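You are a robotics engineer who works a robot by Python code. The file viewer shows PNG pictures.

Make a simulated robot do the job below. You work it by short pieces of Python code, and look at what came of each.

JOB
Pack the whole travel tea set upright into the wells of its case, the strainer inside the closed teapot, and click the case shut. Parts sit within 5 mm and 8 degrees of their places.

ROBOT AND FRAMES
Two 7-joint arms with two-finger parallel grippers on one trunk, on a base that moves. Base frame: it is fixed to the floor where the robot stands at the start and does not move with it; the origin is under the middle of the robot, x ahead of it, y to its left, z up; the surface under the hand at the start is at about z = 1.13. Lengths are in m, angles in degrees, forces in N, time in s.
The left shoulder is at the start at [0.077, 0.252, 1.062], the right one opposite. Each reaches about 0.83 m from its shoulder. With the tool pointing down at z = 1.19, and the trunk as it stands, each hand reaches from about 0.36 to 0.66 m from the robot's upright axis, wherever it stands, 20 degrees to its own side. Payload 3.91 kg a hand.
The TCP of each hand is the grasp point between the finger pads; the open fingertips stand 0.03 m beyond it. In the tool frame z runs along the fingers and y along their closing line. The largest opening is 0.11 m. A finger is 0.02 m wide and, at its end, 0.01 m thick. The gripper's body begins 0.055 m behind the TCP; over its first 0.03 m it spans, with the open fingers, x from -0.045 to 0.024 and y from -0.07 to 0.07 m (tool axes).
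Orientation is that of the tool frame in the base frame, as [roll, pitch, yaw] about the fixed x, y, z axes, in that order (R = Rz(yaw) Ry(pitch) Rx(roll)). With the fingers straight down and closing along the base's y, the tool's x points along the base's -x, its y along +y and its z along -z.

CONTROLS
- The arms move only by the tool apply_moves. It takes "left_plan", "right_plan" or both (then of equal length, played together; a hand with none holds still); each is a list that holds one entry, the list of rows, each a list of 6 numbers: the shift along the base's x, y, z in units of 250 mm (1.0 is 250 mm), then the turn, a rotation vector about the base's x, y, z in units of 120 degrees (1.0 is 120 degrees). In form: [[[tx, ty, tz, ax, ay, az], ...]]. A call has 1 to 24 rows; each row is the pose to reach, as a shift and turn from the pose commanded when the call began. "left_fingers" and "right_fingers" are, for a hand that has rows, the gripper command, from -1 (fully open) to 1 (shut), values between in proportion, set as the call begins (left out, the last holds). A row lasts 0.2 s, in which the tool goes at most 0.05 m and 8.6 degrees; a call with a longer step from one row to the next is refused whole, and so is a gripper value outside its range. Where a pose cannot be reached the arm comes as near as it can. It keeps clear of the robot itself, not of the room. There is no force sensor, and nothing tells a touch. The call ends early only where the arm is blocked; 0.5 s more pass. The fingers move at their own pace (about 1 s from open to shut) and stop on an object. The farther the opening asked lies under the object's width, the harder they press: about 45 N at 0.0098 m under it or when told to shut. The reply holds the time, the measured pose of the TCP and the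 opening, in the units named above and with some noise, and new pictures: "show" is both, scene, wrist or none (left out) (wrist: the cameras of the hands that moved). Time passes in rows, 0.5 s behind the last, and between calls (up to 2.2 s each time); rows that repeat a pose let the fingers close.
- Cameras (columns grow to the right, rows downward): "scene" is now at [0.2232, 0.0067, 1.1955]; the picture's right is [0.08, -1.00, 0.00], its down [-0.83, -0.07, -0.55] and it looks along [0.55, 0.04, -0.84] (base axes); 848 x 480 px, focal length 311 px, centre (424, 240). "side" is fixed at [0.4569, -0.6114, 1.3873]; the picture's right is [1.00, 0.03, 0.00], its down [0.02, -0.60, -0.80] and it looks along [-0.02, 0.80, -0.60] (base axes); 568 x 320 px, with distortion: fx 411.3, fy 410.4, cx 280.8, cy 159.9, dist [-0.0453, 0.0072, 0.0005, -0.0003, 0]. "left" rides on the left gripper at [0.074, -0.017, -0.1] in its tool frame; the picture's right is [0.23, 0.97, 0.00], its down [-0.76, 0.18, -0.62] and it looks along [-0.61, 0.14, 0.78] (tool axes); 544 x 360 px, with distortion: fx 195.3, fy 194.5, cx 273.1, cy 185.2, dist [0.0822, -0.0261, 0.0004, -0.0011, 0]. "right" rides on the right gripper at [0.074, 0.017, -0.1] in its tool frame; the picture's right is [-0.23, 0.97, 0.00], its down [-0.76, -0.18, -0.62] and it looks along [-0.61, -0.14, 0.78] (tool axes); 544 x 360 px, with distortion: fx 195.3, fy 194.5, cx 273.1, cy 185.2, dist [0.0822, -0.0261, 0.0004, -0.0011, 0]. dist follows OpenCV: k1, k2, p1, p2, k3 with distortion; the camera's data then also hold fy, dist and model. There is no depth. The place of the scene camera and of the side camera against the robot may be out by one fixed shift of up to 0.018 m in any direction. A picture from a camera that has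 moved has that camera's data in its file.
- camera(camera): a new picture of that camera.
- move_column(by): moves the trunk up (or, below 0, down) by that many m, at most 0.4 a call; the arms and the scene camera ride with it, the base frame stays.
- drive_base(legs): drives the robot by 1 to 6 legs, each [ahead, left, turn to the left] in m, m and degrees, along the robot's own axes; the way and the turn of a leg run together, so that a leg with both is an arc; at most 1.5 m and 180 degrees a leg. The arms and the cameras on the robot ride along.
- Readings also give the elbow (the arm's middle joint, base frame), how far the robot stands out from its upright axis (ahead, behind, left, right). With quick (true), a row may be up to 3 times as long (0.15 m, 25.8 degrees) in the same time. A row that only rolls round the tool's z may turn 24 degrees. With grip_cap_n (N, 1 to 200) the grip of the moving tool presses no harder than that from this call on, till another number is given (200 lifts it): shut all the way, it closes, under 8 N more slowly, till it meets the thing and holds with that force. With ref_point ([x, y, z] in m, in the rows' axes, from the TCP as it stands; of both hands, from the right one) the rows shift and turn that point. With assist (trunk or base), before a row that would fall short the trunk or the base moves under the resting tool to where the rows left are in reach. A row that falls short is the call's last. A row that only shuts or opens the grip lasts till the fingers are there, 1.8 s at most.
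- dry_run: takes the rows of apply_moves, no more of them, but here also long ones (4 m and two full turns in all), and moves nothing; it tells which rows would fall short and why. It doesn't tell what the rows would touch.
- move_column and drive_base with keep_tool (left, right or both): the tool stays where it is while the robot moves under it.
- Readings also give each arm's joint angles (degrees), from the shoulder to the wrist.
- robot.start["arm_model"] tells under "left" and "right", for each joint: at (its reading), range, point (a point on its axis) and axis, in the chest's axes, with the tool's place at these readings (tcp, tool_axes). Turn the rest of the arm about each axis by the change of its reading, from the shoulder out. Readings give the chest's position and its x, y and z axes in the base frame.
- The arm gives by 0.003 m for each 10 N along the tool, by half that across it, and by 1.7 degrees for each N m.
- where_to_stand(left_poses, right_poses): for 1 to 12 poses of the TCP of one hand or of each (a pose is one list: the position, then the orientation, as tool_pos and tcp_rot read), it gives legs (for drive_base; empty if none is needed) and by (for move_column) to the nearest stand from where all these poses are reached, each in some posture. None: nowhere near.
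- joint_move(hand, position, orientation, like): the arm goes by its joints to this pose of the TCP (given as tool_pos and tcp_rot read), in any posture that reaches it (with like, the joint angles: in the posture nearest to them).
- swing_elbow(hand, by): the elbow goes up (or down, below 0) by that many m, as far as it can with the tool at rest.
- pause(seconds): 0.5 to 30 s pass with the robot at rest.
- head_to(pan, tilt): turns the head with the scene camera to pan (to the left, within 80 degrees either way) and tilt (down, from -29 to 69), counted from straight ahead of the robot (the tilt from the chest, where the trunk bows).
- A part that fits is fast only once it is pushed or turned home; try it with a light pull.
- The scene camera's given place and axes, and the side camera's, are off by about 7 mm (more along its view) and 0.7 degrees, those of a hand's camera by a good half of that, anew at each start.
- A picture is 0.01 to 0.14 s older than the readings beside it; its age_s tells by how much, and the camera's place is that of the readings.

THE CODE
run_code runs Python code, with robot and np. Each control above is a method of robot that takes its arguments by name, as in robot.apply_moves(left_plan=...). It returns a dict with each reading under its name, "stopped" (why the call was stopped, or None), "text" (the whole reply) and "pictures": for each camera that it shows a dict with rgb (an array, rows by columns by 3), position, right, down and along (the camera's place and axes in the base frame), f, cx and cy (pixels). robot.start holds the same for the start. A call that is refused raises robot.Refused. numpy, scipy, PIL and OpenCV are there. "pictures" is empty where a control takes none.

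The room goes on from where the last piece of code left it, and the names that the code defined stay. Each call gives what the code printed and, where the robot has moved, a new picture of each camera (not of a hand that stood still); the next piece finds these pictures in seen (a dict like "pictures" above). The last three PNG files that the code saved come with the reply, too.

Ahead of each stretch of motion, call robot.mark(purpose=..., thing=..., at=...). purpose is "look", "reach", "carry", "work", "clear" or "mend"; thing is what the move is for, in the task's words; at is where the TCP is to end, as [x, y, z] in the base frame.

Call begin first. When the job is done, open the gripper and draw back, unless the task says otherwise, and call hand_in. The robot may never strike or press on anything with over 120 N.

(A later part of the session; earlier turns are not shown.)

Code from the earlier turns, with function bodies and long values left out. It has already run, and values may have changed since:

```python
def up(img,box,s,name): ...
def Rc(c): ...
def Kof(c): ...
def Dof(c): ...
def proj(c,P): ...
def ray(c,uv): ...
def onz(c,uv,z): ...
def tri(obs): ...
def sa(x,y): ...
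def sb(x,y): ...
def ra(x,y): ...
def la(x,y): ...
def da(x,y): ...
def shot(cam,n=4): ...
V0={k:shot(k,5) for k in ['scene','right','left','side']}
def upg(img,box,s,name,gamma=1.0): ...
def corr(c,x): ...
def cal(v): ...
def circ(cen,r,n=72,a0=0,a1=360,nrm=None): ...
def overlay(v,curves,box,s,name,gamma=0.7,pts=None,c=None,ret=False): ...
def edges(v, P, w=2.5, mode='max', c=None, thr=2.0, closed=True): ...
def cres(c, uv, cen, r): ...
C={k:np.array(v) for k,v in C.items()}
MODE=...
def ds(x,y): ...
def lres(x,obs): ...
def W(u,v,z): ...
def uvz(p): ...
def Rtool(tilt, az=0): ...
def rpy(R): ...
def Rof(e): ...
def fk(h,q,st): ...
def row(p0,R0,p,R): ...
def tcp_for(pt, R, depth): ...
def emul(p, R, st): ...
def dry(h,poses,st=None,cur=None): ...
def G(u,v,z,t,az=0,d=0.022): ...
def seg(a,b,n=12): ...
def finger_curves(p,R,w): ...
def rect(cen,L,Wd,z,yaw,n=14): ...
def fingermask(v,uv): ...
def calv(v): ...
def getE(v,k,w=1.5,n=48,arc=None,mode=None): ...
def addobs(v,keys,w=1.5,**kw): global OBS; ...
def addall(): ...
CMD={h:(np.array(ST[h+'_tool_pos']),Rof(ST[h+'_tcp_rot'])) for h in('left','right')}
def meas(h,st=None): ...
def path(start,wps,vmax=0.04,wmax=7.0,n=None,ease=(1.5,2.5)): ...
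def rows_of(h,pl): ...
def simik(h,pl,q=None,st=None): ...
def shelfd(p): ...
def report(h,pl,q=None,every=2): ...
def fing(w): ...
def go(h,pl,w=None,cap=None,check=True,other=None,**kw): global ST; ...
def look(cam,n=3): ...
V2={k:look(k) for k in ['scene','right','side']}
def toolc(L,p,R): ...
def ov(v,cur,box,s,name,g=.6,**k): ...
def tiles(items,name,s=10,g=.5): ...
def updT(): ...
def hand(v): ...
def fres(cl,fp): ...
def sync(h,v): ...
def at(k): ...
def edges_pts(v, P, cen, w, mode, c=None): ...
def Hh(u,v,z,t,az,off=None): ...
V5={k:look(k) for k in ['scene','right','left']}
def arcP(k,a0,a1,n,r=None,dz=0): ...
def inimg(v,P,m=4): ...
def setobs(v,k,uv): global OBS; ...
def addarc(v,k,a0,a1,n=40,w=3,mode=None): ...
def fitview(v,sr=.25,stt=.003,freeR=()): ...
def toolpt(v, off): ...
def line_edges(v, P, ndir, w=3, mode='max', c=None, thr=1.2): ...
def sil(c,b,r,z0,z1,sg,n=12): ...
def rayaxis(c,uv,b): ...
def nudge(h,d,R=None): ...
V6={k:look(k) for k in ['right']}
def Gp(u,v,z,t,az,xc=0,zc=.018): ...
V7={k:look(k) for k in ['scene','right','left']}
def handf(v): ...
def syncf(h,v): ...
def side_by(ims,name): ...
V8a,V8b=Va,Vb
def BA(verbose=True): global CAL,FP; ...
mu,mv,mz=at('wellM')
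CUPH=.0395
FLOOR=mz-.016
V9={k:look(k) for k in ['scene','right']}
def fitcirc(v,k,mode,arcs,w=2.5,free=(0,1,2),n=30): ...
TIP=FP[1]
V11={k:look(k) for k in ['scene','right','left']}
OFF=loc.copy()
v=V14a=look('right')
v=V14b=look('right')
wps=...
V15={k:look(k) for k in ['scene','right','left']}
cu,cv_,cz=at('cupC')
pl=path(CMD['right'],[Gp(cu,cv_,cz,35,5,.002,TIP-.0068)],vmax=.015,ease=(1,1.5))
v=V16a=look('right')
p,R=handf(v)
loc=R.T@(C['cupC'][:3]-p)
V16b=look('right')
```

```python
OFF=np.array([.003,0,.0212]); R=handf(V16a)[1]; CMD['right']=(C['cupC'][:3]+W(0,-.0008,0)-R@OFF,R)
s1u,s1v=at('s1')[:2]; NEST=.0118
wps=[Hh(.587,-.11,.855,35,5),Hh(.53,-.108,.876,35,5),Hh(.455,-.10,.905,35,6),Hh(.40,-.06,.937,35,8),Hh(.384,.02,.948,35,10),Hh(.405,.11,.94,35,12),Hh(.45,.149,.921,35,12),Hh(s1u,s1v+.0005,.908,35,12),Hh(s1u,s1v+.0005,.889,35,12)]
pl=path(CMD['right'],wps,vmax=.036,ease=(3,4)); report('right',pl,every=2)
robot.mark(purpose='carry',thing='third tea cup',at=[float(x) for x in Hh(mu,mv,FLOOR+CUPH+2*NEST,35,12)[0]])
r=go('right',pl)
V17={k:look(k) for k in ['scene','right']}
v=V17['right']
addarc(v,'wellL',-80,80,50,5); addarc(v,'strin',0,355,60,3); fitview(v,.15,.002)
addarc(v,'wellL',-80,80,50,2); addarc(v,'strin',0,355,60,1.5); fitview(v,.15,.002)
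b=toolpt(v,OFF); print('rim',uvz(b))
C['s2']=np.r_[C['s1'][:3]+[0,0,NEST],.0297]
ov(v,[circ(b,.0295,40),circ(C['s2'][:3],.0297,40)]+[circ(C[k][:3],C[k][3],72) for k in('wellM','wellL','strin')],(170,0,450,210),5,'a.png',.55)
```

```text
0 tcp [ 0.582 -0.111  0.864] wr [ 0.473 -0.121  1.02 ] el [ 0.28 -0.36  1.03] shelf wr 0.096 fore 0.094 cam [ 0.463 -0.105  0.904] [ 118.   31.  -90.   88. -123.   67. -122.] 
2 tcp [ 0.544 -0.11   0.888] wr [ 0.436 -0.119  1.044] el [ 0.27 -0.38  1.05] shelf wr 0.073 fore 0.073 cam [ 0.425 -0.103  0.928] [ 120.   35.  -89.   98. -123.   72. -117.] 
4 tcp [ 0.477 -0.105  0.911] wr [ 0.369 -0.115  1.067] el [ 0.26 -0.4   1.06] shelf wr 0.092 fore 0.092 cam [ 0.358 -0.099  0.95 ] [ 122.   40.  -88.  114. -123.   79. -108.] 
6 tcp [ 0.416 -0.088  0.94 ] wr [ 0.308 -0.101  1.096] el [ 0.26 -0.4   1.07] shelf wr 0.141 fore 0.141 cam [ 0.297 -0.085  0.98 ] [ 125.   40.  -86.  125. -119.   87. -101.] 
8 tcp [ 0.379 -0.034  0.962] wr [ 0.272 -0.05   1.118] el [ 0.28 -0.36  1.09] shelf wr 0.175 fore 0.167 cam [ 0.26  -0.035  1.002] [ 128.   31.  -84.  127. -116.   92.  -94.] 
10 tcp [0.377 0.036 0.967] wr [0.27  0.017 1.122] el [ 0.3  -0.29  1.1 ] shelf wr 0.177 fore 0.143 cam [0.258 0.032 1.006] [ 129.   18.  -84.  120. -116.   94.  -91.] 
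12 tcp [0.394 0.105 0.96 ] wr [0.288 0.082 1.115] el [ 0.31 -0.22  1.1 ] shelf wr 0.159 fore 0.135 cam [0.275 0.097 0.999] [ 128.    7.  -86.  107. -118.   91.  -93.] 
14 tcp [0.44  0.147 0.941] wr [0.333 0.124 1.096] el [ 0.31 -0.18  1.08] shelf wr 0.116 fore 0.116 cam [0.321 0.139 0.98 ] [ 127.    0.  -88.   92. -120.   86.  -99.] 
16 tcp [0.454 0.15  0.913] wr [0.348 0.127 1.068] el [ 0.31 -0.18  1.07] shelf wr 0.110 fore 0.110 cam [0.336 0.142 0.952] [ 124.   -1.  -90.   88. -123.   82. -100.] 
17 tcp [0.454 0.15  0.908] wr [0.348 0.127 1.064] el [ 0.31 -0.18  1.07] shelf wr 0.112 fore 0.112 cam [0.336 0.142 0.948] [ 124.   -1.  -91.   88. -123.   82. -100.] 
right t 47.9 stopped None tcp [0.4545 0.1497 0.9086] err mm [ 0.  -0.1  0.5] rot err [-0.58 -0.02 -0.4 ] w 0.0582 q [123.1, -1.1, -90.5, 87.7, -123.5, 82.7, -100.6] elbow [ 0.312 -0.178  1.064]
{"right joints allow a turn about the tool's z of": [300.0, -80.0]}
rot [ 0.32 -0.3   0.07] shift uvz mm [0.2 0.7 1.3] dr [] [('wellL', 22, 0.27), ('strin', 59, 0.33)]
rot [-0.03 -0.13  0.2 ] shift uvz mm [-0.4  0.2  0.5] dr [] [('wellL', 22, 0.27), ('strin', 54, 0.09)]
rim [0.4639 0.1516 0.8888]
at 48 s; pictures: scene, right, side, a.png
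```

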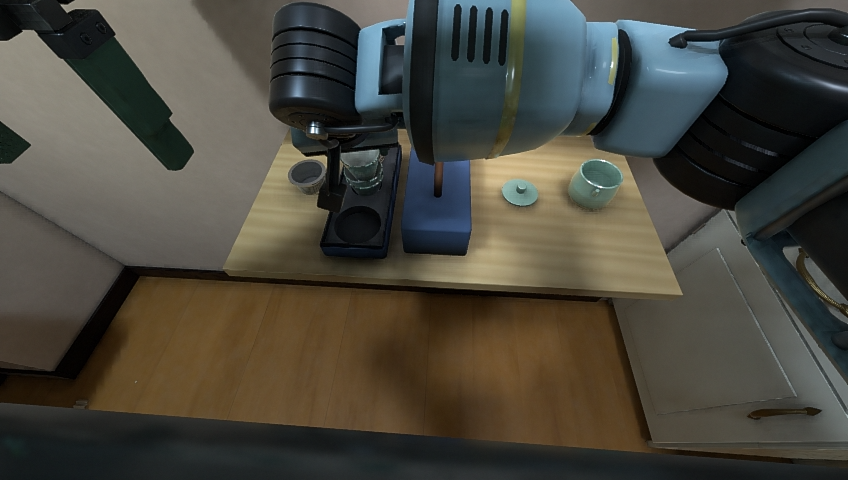

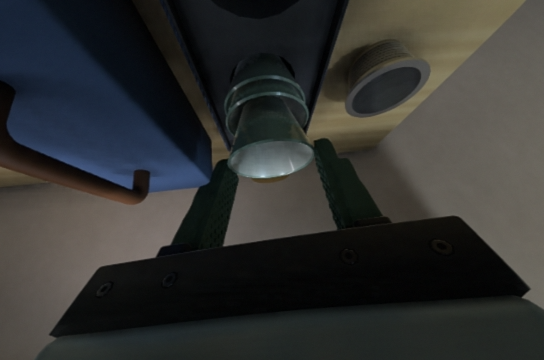

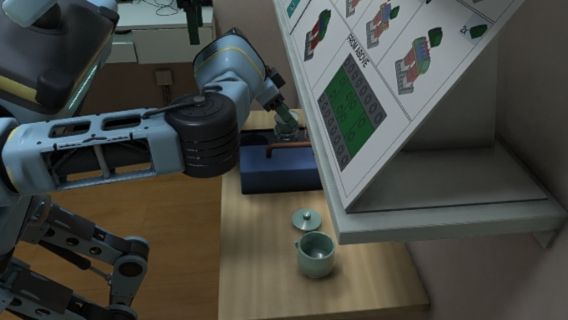

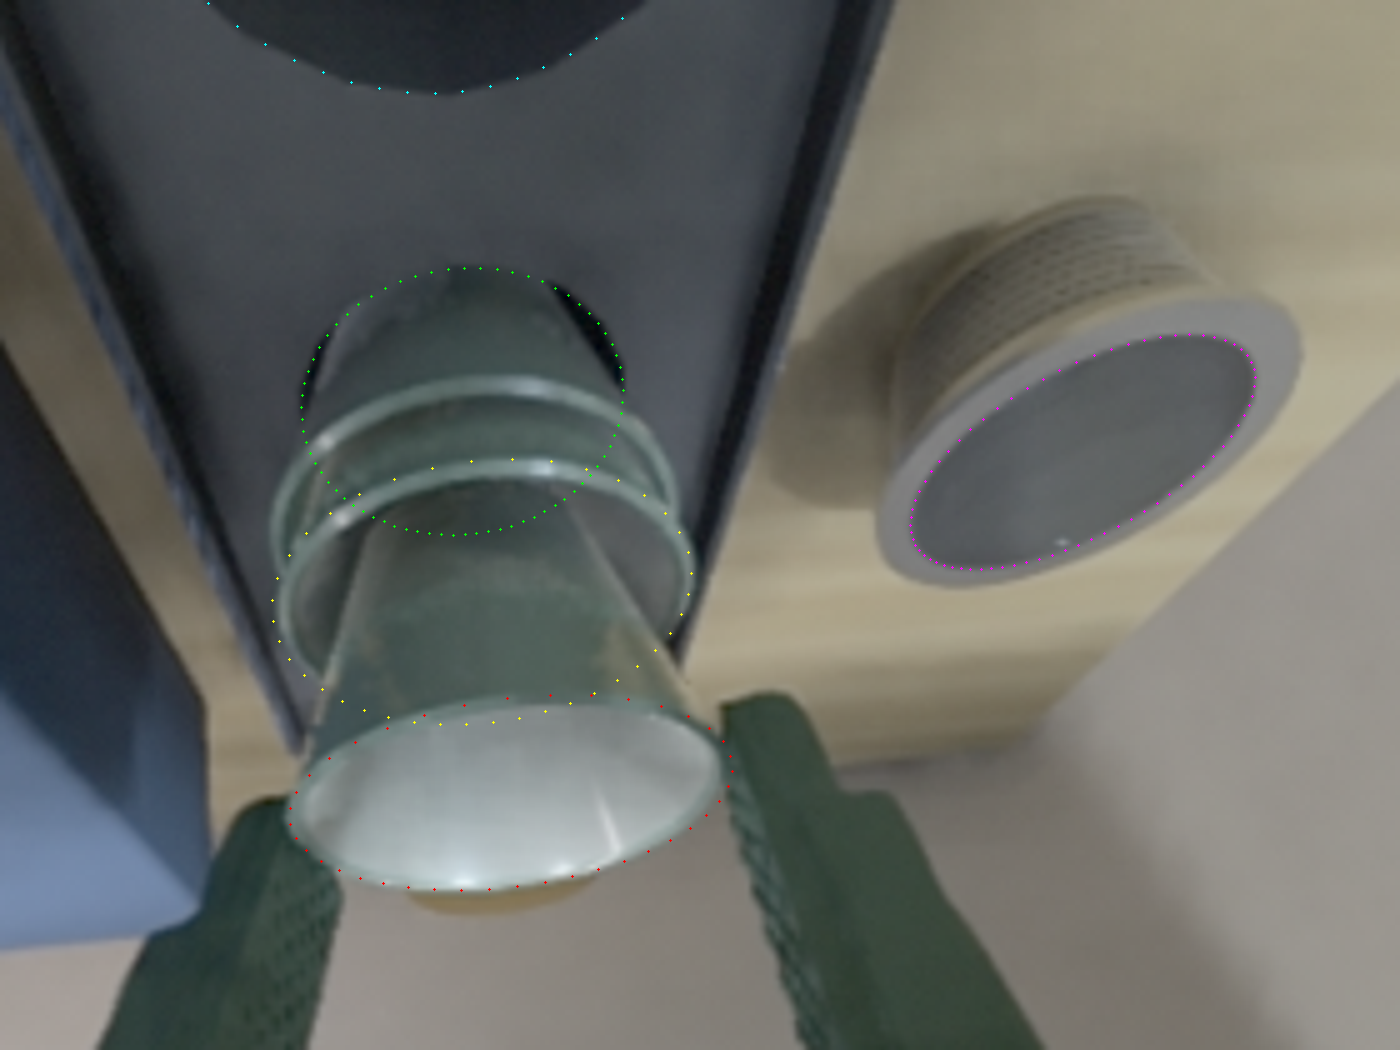

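```python
b=uvz(b); d=np.r_[s1u,s1v+.0004,at('s1')[2]+2*NEST+.0006]-b; print(d)
pl=path(CMD['right'],[nudge('right',(d[0],d[1],-.008)),nudge('right',d)],vmax=.01,ease=(1,2))
r=go('right',pl)
v=V18a=look('right'); v['d']=V17['right']['d'].copy()
addarc(v,'wellL',-80,80,50,4); addarc(v,'strin',0,355,60,3); fitview(v,.15,.002)
addarc(v,'wellL',-80,80,50,2); addarc(v,'strin',0,355,60,1.5); fitview(v,.15,.002)
e=uvz(toolpt(v,OFF))-at('s2'); print('rim over second',e)
if abs(e[0])<.003 and abs(e[1])<.003 and e[2]<.015:
    robot.mark(purpose='clear',thing='third tea cup',at=[float(x) for x in CMD['right'][0]])
    r=go('right',[CMD['right']],w=.074,check=False)
v=V18b=look('right'); v['d']=V18a['d'].copy()
addarc(v,'wellL',-80,80,50,4); addarc(v,'strin',0,355,60,3); fitview(v,.15,.002)
addarc(v,'wellL',-80,80,50,2); addarc(v,'strin',0,355,60,1.5); fitview(v,.15,.002)
side_by([overlay(q,[circ(C['s2'][:3]+[0,0,NEST],.0295,40),circ(C['s2'][:3],.0295,40)],(195,70,350,215),5,'',.6,c=calv(q),ret=True) for q in(V18a,V18b)],'a.png')
```

```text
[ 0.0001  0.     -0.0185]
right t 48.9 stopped None tcp [0.4548 0.151  0.8908] err mm [0.2 1.3 1.2] rot err [-0.58 -0.02 -0.4 ] w 0.0582 q [121.5, -1.3, -92.0, 87.4, -125.1, 81.4, -99.8] elbow [ 0.313 -0.177  1.055]
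{"right joints allow a turn about the tool's z of": [300.0, -80.0]}
rot [ 0.07 -0.1   0.11] shift uvz mm [ 0.6 -0.7  0.4] dr [] [('wellL', 38, 0.22), ('strin', 52, 0.21)]
rot [-0.07 -0.1   0.13] shift uvz mm [ 0.4 -0.8  0.3] dr [] [('wellL', 36, 0.22), ('strin', 56, 0.11)]
rim over second [0.0001 0.0012 0.0122]
right t 49.7 stopped None tcp [0.4545 0.1507 0.8908] err mm [-0.   0.9  1.2] rot err [-0.58 -0.02 -0.1 ] w 0.0742 q [121.5, -1.1, -92.0, 87.6, -125.0, 81.3, -100.1] elbow [ 0.311 -0.174  1.058]
{"right joints allow a turn about the tool's z of": [300.0, -80.0]}
rot [ 0.18 -0.09 -0.01] shift uvz mm [0.8 0.  0.9] dr [] [('wellL', 37, 0.16), ('strin', 59, 0.43)]
rot [-0.06 -0.01  0.07] shift uvz mm [ 0.3 -0.3  0.6] dr [] [('wellL', 36, 0.17), ('strin', 52, 0.09)]
at 50 s; pictures: scene, right, side, a.png
```

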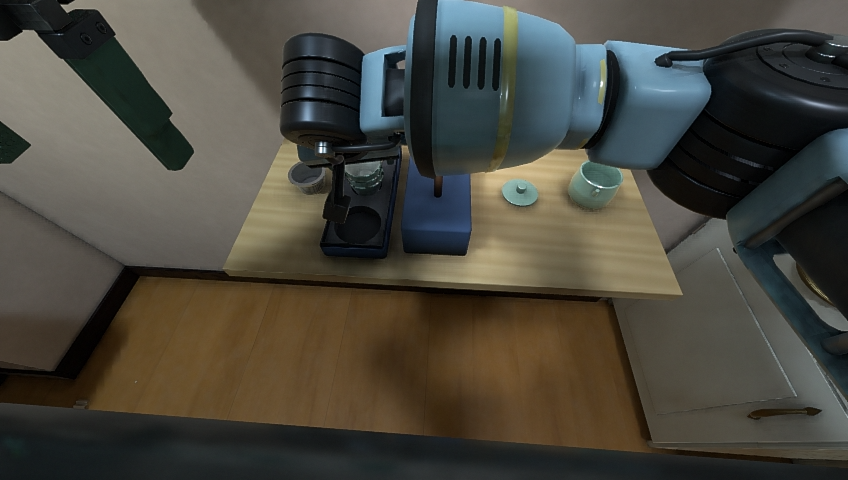

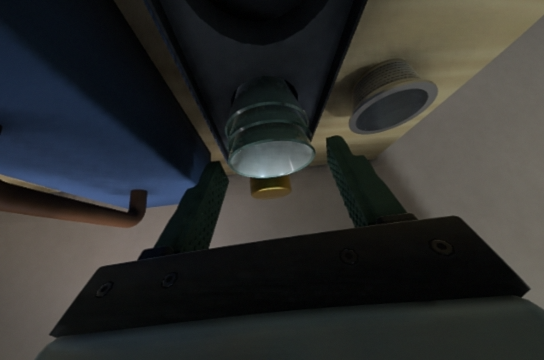

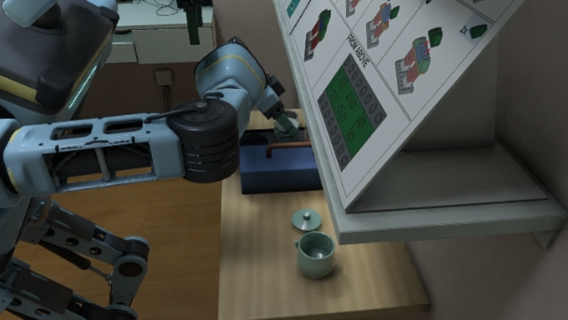

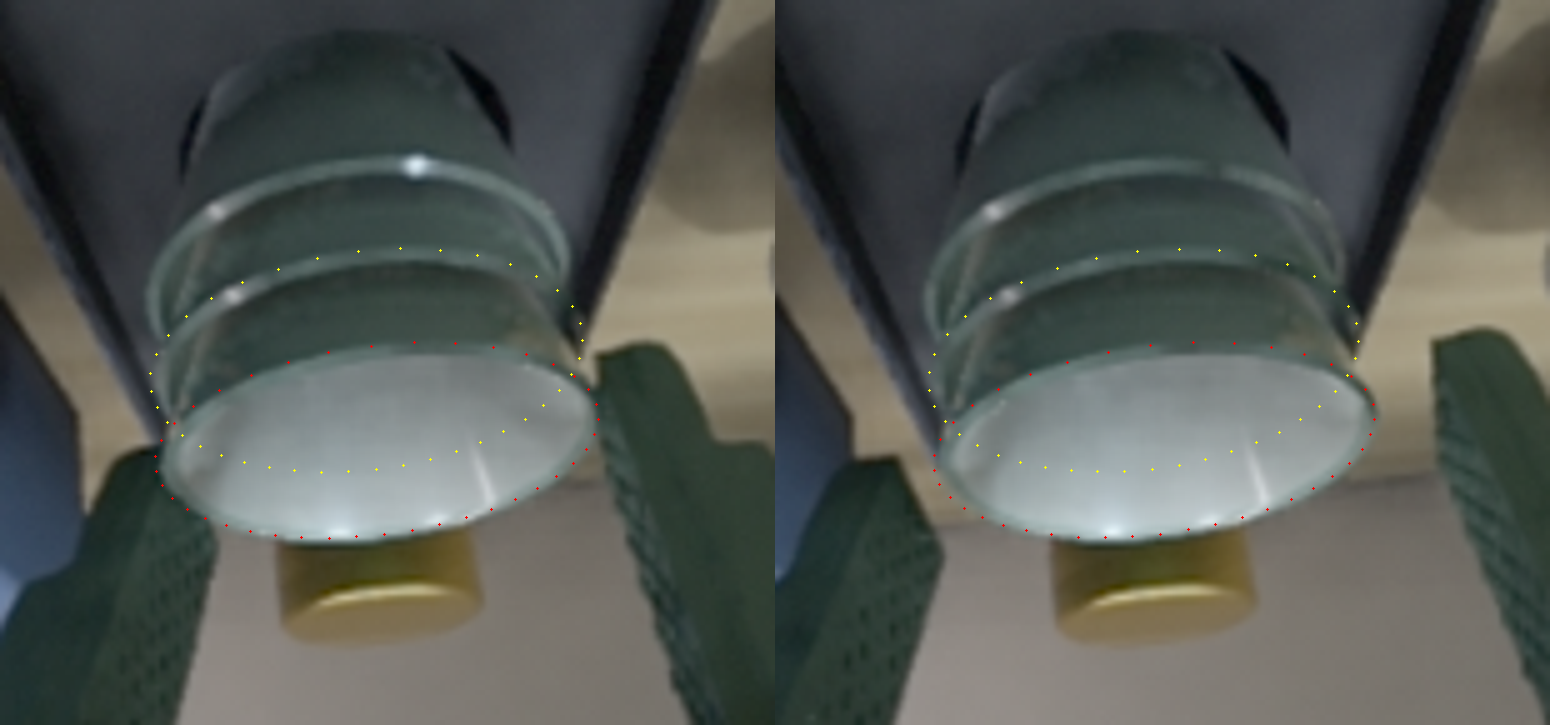

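```python
sp,e=tri([(calv(V2['right']),(392.4,43.3)),(calv(V0['scene']),(537.8,230.3)),(calv(V11['right']),(307.1,191.6)),(calv(V7['right']),(166.3,201.7))])
d=uvz(sp)-at('potin'); print('spout',d,np.hypot(*d[:2]),np.degrees(np.arctan2(d[1],d[0])),e)
pc=C['potin'][:3]; ZT=.7997
prof=[(0,.026),(.012,.031),(.025,.0328),(.04,.0315),(.052,.0295),(.0545,.0305)]
cur=[circ([pc[0],pc[1],ZT+z],r,50) for z,r in prof]
a=overlay(V8a,cur,(105,170,205,255),7,'',.7,c=calv(V8a),ret=True); b_=overlay(V11['right'],cur,(245,145,345,230),7,'',.7,c=calv(V11['right']),ret=True)
side_by([a,b_],'a.png')
ov(V2['right'],cur,(280,0,420,120),7,'b.png',.7)
cb=W(.4465,.1522,0)
cur=[rect(cb,.213,.088,.829,7.3),rect(cb,.219,.094,.8225,7.3),rect(cb,.219,.094,ZT,7.3)]
side_by([overlay(V0['scene'],cur,(215,175,345,350),6,'',.55,c=calv(V0['scene']),ret=True),overlay(V0['left'],cur,(205,25,305,190),6,'',.55,c=calv(V0['left']),ret=True)],'c.png')
```

```text
spout [-0.0334  0.0122 -0.0025] 0.03553840532731238 159.8697265805946 [array([-0.1,  0.3]), array([0.1, 0.1]), array([ 0. , -0.1]), array([0.1, 0.1])]
at 50 s; pictures: a.png, b.png, c.png
```

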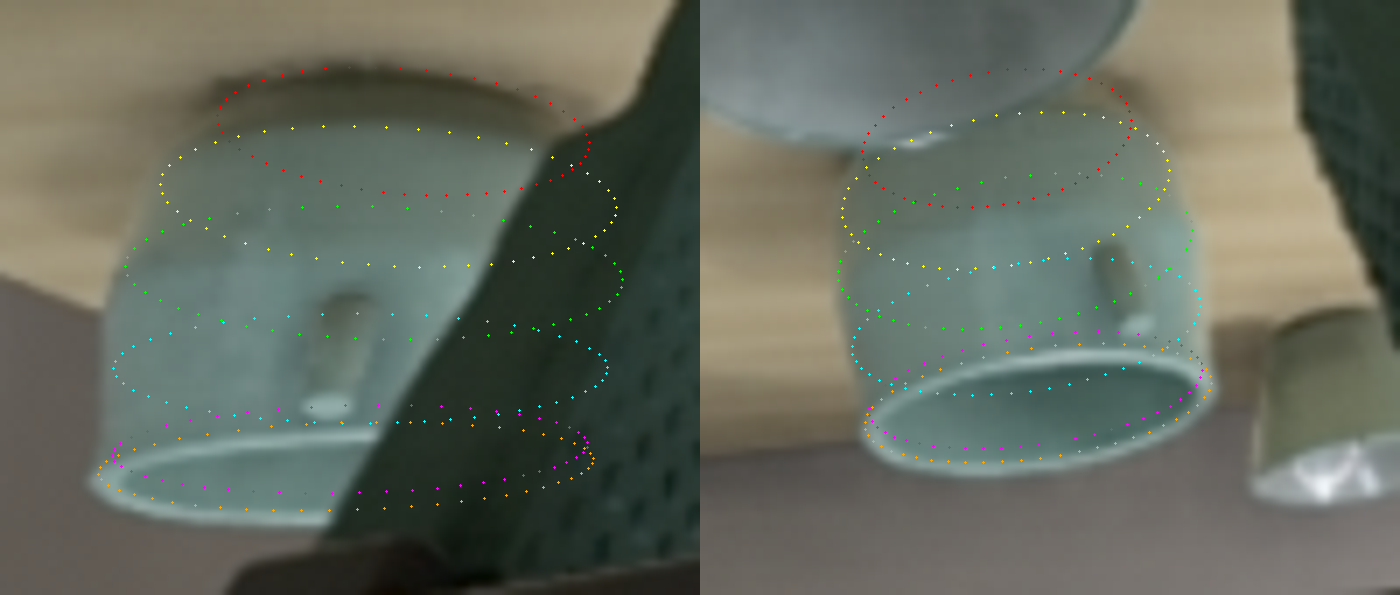

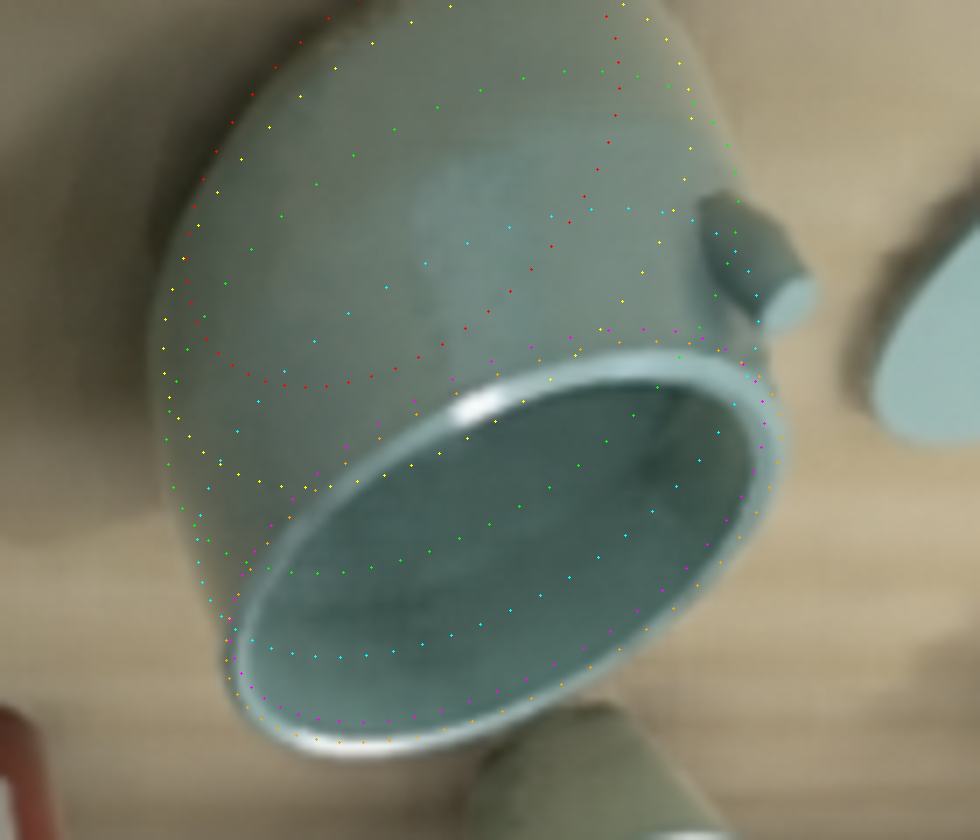

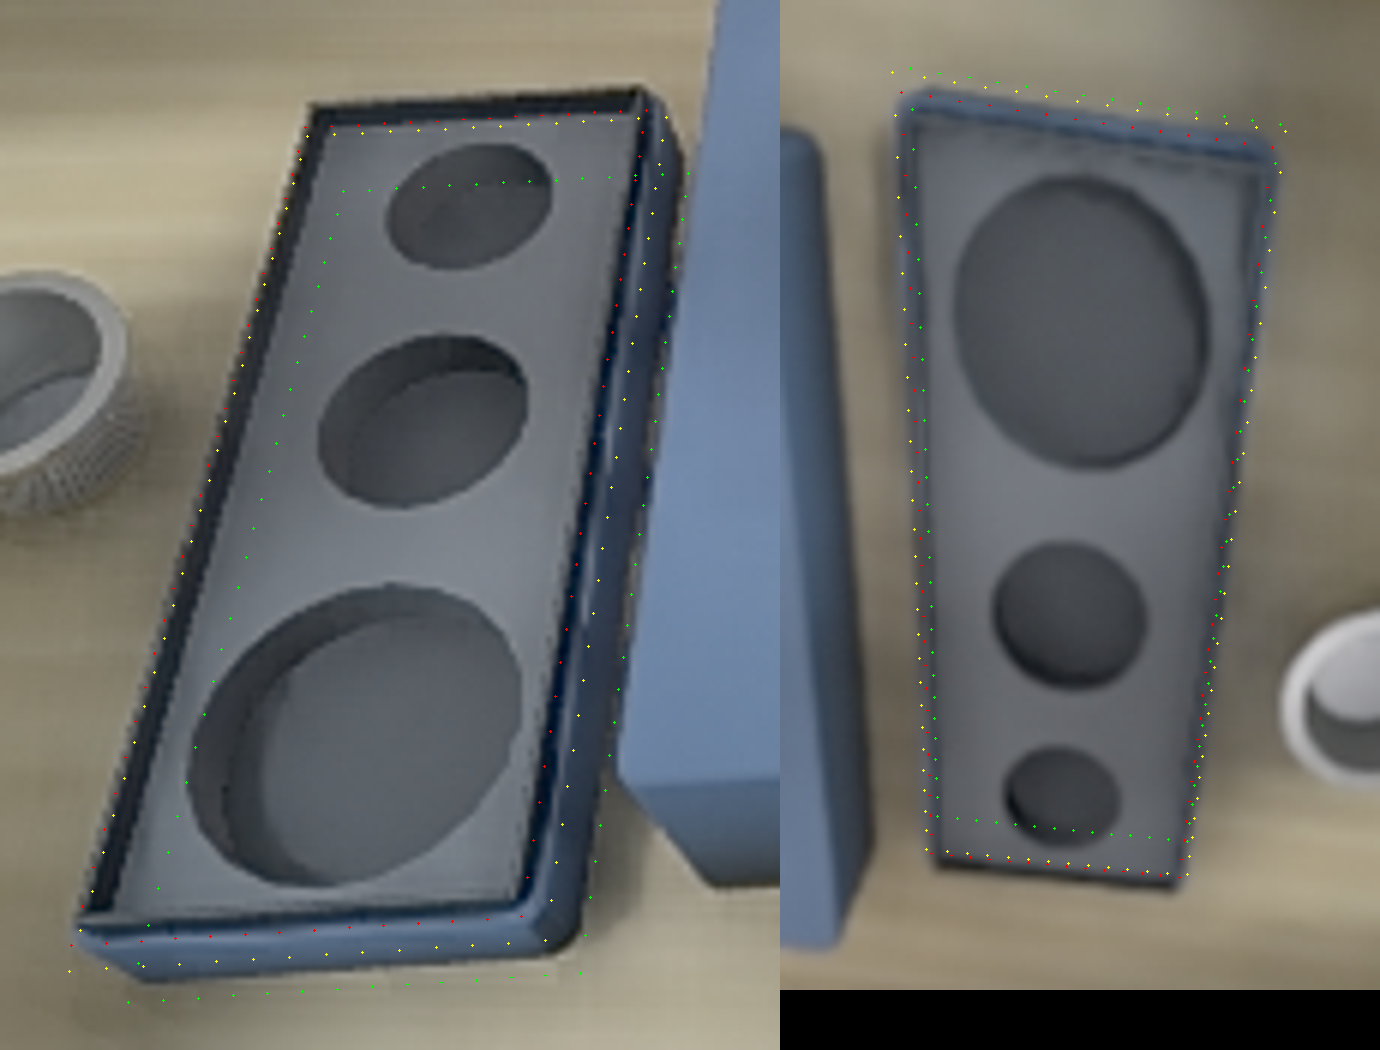

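```python
cv=calv
FRt=[(cv(V5['right']),(211.6,126.2)),(cv(V6['right']),(216.2,148)),(cv(V0['scene']),(322.1,189.3)),(cv(V14b),(234,190.7)),(cv(V0['left']),(231.0,179.7-10))]
FLt=[(cv(V5['right']),(310.8,114.0)),(cv(V6['right']),(315.8,135.5)),(cv(V0['scene']),(267,192.1)),(cv(V14b),(306,183.9)),(cv(V0['left']),(271.6,173.8))]
for o in(FRt,FLt):
    p,e=tri(o); print(uvz(p),e)
zf=at('wellM')[2]
for c,uv in((cv(V5['right']),[(211.6,116.4),(308,105.4)]),(cv(V6['right']),[(216.2,138.3),(313.3,127.2)]),(cv(V14b),[(233.3,184.3),(304.7,177.9)])): print('inner foot',uvz(onz(c,uv,zf)))
for z in(.829,.830,.831,.832):
    print(z,[uvz(onz(c,uv,z))[0,:2].round(4).tolist() for c,uv in FRt[:4]],[uvz(onz(c,uv,z))[0,:2].round(4).tolist() for c,uv in FLt[:4]], uvz(onz(cv(V0['scene']),[(228.1,328.1),(301.6,325)],z))[:,:2].round(4).tolist())
upg(V9['right']['flt'],(110,0,380,200),5.5,'a.png',.4)
upg(V7['right']['flt'],(300,0,544,240),5,'b.png',.45)
```

```text
[0.559  0.1098 0.8308] [array([ 0.1, -0.7]), array([-0.1, -0.2]), array([-0.2,  0.4]), array([-0.5,  0.4]), array([-0. ,  0.5])]
[0.5602 0.1958 0.8299] [array([ 0.3, -0.1]), array([ 0.2, -0.3]), array([-0.1,  0.3]), array([ 0.4, -0.1]), array([-0.5,  0.4])]
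inner foot [[0.5587 0.1105 0.8226]
 [0.5584 0.194  0.8226]]
inner foot [[0.5585 0.1108 0.8226]
 [0.5594 0.1947 0.8226]]
inner foot [[0.5579 0.1099 0.8226]
 [0.5588 0.1949 0.8226]]
0.829 [[0.5631, 0.1087], [0.5634, 0.109], [0.5617, 0.1102], [0.5621, 0.1098]] [[0.5618, 0.1961], [0.5628, 0.1965], [0.5618, 0.1964], [0.5624, 0.1959]] [[0.3454, 0.1963], [0.3435, 0.1091]]
0.83 [[0.5614, 0.1091], [0.5612, 0.1094], [0.5607, 0.1098], [0.5598, 0.1102]] [[0.5602, 0.1955], [0.5607, 0.1958], [0.5609, 0.1958], [0.5602, 0.1954]] [[0.345, 0.1956], [0.3431, 0.1087]]
0.831 [[0.5598, 0.1095], [0.5591, 0.1098], [0.5598, 0.1094], [0.5576, 0.1105]] [[0.5585, 0.1949], [0.5585, 0.1951], [0.5599, 0.1951], [0.558, 0.1949]] [[0.3447, 0.195], [0.3428, 0.1083]]
0.832 [[0.5581, 0.1098], [0.557, 0.1103], [0.5589, 0.109], [0.5554, 0.1109]] [[0.5569, 0.1944], [0.5564, 0.1943], [0.559, 0.1945], [0.5557, 0.1943]] [[0.3443, 0.1944], [0.3424, 0.1079]]
at 50 s; pictures: a.png, b.png
```

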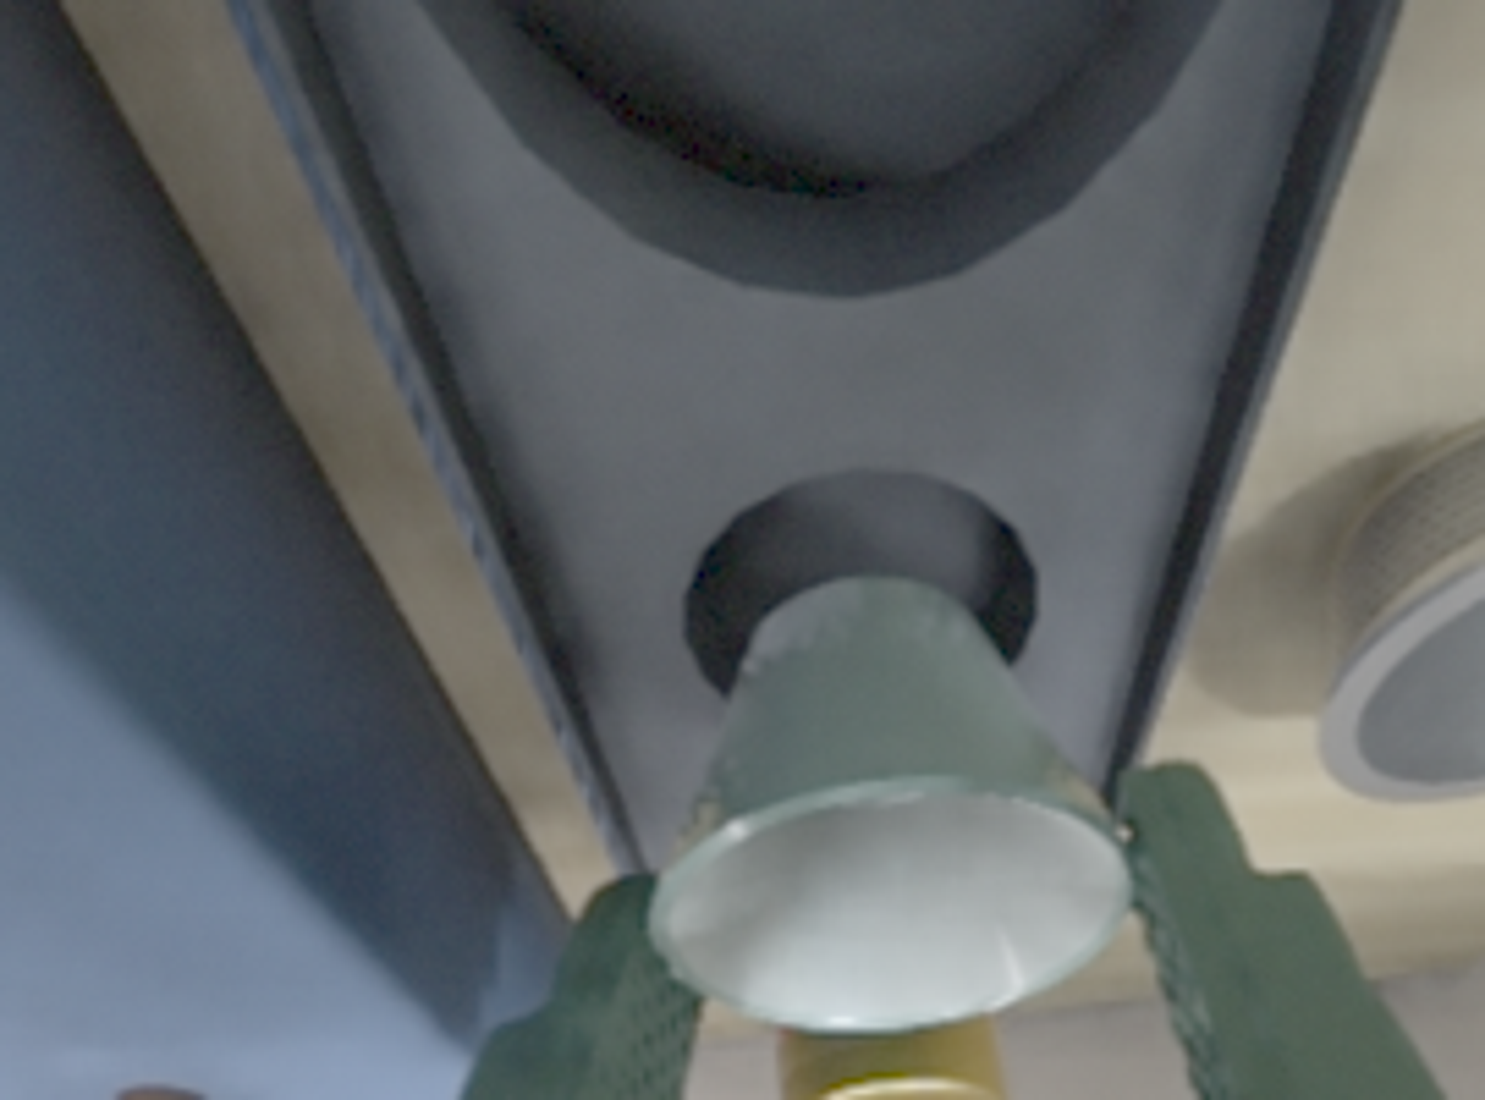

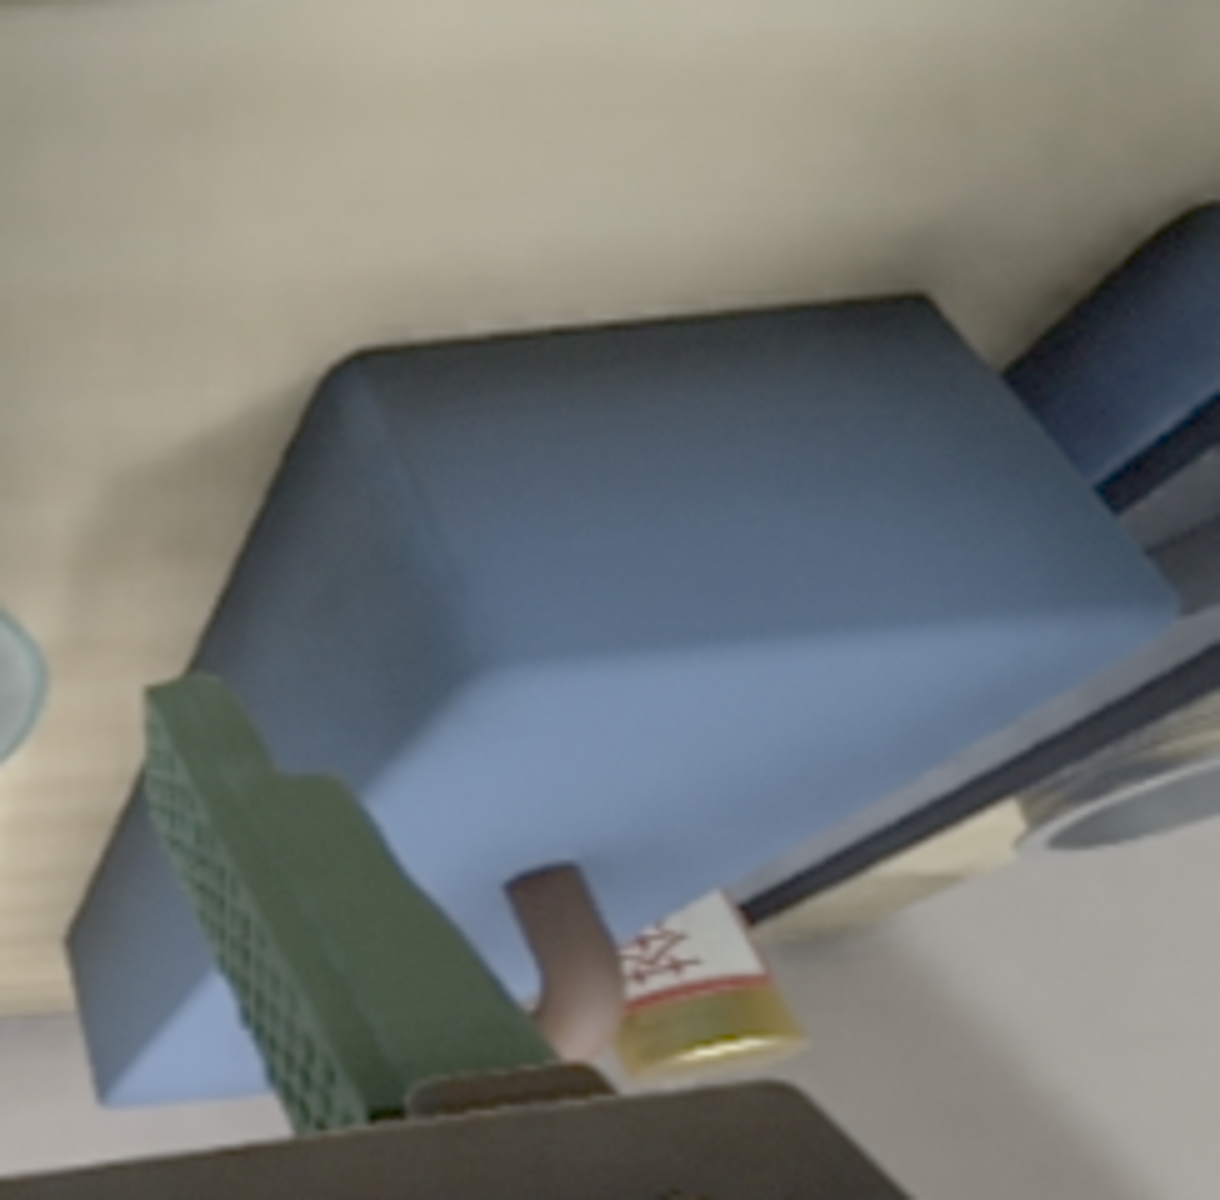

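```python
def envelope(c,uvs,cen,zs):
    d=ray(c,uvs); o=c['position']; out=[]
    for z in zs:
        t=(z-o[2])/d[:,2]; P=o[:2]+d[:,:2]*t[:,None]; out.append(np.linalg.norm(P-cen[:2],axis=1).min())
    return np.array(out)
def dense(pts,s,o=(0,0)):
    pts=np.array(pts,float)/s+o; return np.concatenate([np.linspace(pts[i],pts[i+1],8) for i in range(len(pts)-1)])
zs=ZT+np.arange(.008,.056,.003)
print((zs-ZT).round(3))
print(envelope(calv(V15['right']),dense([(178,0),(186,45),(188,85),(178,160),(163,235),(120,300),(78,362)],3.5),pc,zs)*1000)
print(envelope(calv(V8a),dense([(225,115),(185,140),(163,170),(130,235),(110,285),(103,340),(102,440)],7,(105,170)),pc,zs)*1000)
print(envelope(calv(V2['right']),dense([(345,30),(250,105),(190,190),(160,260),(148,340),(152,420),(170,510),(200,585),(225,640)],7,(280,0)),pc,zs)*1000)
side_by([overlay(V15['right'],[],(0,0,80,135),7,'',.8,ret=True),overlay(V8a,[],(110,170,200,255),10,'',.8,ret=True)],'a.png')
```

```text
[0.008 0.011 0.014 0.017 0.02  0.023 0.026 0.029 0.032 0.035 0.038 0.041 0.044 0.047 0.05  0.053]
[32.3697 33.0888 33.4717 33.6764 33.8784 34.0251 34.1187 34.2114 33.9812 33.4896 33.0003 32.5065 31.999  31.4805 31.0876 31.4291]
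[29.9428 30.9648 31.6422 32.2207 32.7939 33.2829 33.6125 33.9315 33.6601 33.4163 33.0084 32.6594 31.9848 31.6886 30.9475 33.1919]
[30.4292 32.6137 33.1131 33.4812 33.6677 33.6512 33.6417 33.5706 33.1051 32.6549 32.1865 31.6408 31.0694 30.5094 30.107  30.3028]
at 50 s; pictures: a.png
```

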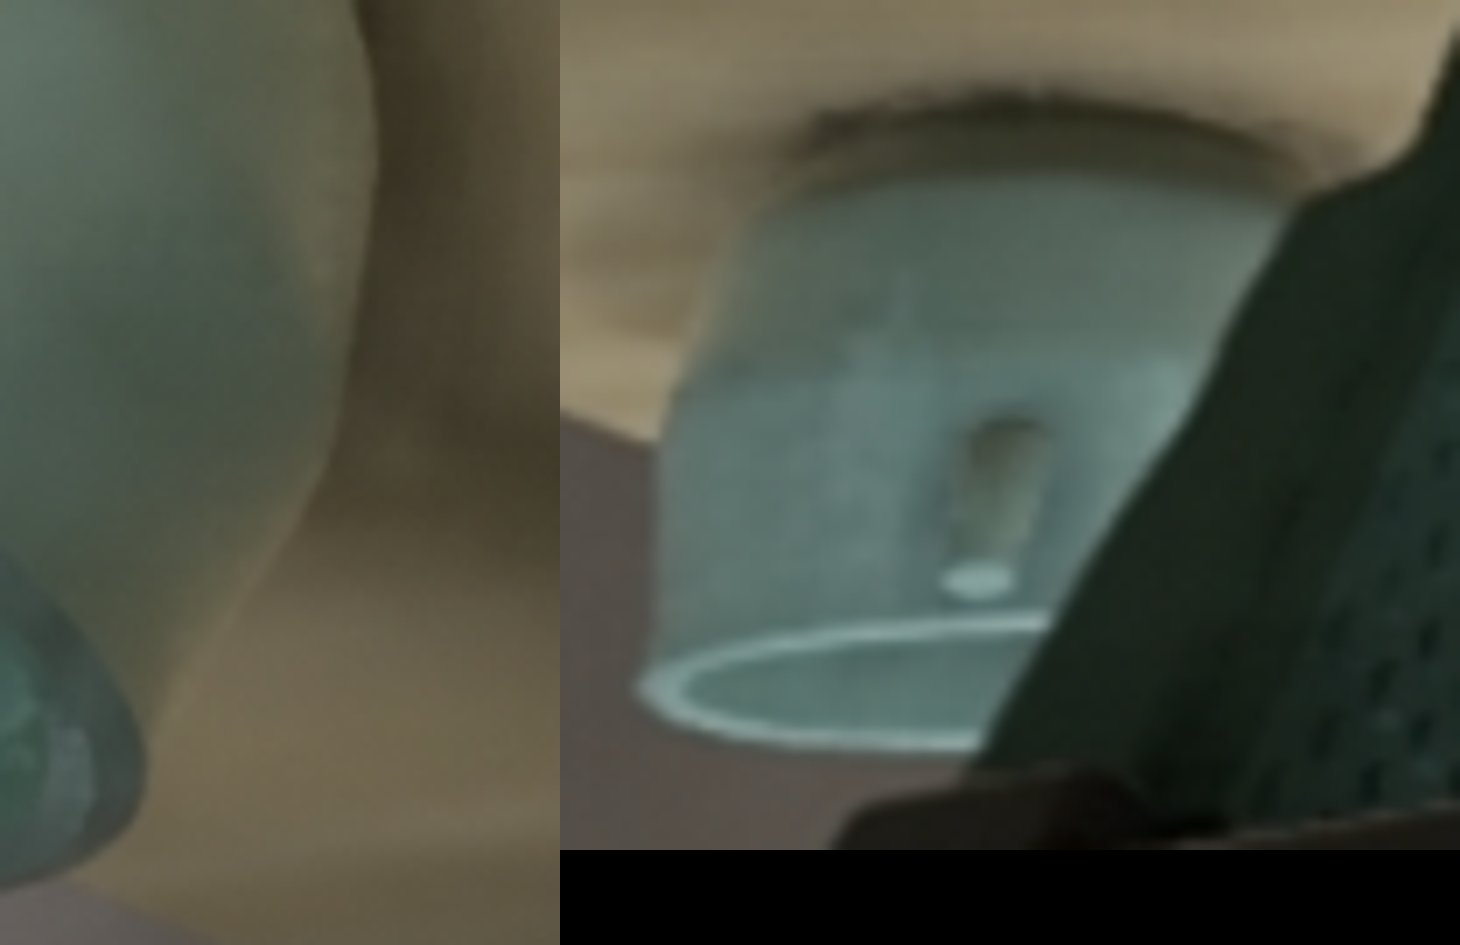

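```python
syncf('right',V18b)
pu,pv,pz=at('potin'); BEL=ZT+.0295; XC,ZC=.002,TIP-.0035
wps=[Gp(.449,.149,.898,35,12),Gp(.412,.11,.93,32,12),Gp(.385,.02,.935,26,11),Gp(.385,-.11,.915,19,9),Gp(.415,-.2,.882,15,8),Gp(pu-.028,pv-.004,BEL+.022,15,8,XC,ZC)]
pl=path(CMD['right'],wps,vmax=.042,ease=(3,3)); report('right',pl,every=2)
robot.mark(purpose='reach',thing='teapot',at=[float(x) for x in Gp(pu,pv,BEL,15,8,XC,ZC)[0]])
r=go('right',pl,w=.092)
V19={k:look(k) for k in ['scene','right','left']}
v=V19['right']
addarc(v,'potin',0,355,60,3); fitview(v,.12,.0015); addarc(v,'potin',0,355,60,1.5); fitview(v,.12,.0015)
ov(v,[circ(C[k][:3],C[k][3],60) for k in('potlid','potin')]+[circ([*pc[:2],BEL],.0338,50)],(150,50,500,260),4,'a.png',.7)
ov(V19['scene'],[circ(C['s1'][:3]+[0,0,2*NEST],.0297,40)]+[circ(C[k][:3],C[k][3],40) for k in('wellL','strin')],(280,110,420,265),6,'b.png',.7)
```

```text
0 tcp [0.451 0.15  0.895] wr [0.344 0.128 1.051] el [ 0.31 -0.18  1.06] shelf wr 0.122 fore 0.122 cam [0.332 0.143 0.934] [ 122.   -1.  -92.   88. -125.   82. -100.] 
2 tcp [0.421 0.133 0.932] wr [0.317 0.111 1.089] el [ 0.31 -0.2   1.08] shelf wr 0.133 fore 0.133 cam [0.302 0.126 0.973] [ 125.    2.  -88.   97. -121.   87.  -97.] 
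4 tcp [0.388 0.068 0.949] wr [0.297 0.049 1.115] el [ 0.31 -0.26  1.09] shelf wr 0.150 fore 0.140 cam [0.274 0.061 1.001] [ 126.   13.  -84.  110. -113.   92.  -96.] 
6 tcp [ 0.375 -0.009  0.95 ] wr [ 0.298 -0.023  1.123] el [ 0.29 -0.33  1.08] shelf wr 0.149 fore 0.149 cam [ 0.265 -0.012  1.01 ] [ 126.   25.  -82.  119. -107.   94.  -98.] 
8 tcp [ 0.377 -0.085  0.938] wr [ 0.312 -0.096  1.116] el [ 0.26 -0.4   1.07] shelf wr 0.135 fore 0.135 cam [ 0.271 -0.085  1.006] [ 124.   38.  -81.  123. -103.   92. -105.] 
10 tcp [ 0.388 -0.159  0.92 ] wr [ 0.335 -0.167  1.102] el [ 0.22 -0.45  1.06] shelf wr 0.113 fore 0.113 cam [ 0.287 -0.157  0.994] [ 121.   50.  -81.  123. -101.   90. -116.] 
12 tcp [ 0.424 -0.208  0.889] wr [ 0.376 -0.215  1.073] el [ 0.2  -0.47  1.05] shelf wr 0.083 fore 0.083 cam [ 0.326 -0.205  0.967] [ 118.   54.  -83.  115. -103.   85. -127.] 
14 tcp [ 0.445 -0.213  0.875] wr [ 0.397 -0.22   1.059] el [ 0.2  -0.46  1.04] shelf wr 0.076 fore 0.076 cam [ 0.346 -0.21   0.952] [ 117.   53.  -84.  110. -104.   83. -131.] 
right t 53.0 stopped None tcp [ 0.4463 -0.2138  0.8754] err mm [ 1.1 -0.4  0.4] rot err [-0.12  0.18  0.17] w 0.0922 q [117.5, 52.7, -84.1, 109.6, -103.3, 83.3, -131.0] elbow [ 0.204 -0.463  1.046]
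{"right joints allow a turn about the tool's z of": [320.0, -40.0]}
rot [-0.09  0.02  0.04] shift uvz mm [ 0.7 -1.1 -0.6] dr [] [('potin', 47, 0.31)]
rot [-0.06  0.02  0.05] shift uvz mm [ 0.6 -1.1 -0.4] dr [] [('potin', 48, 0.3)]
at 53 s; pictures: scene, right, side, a.png, b.png
```

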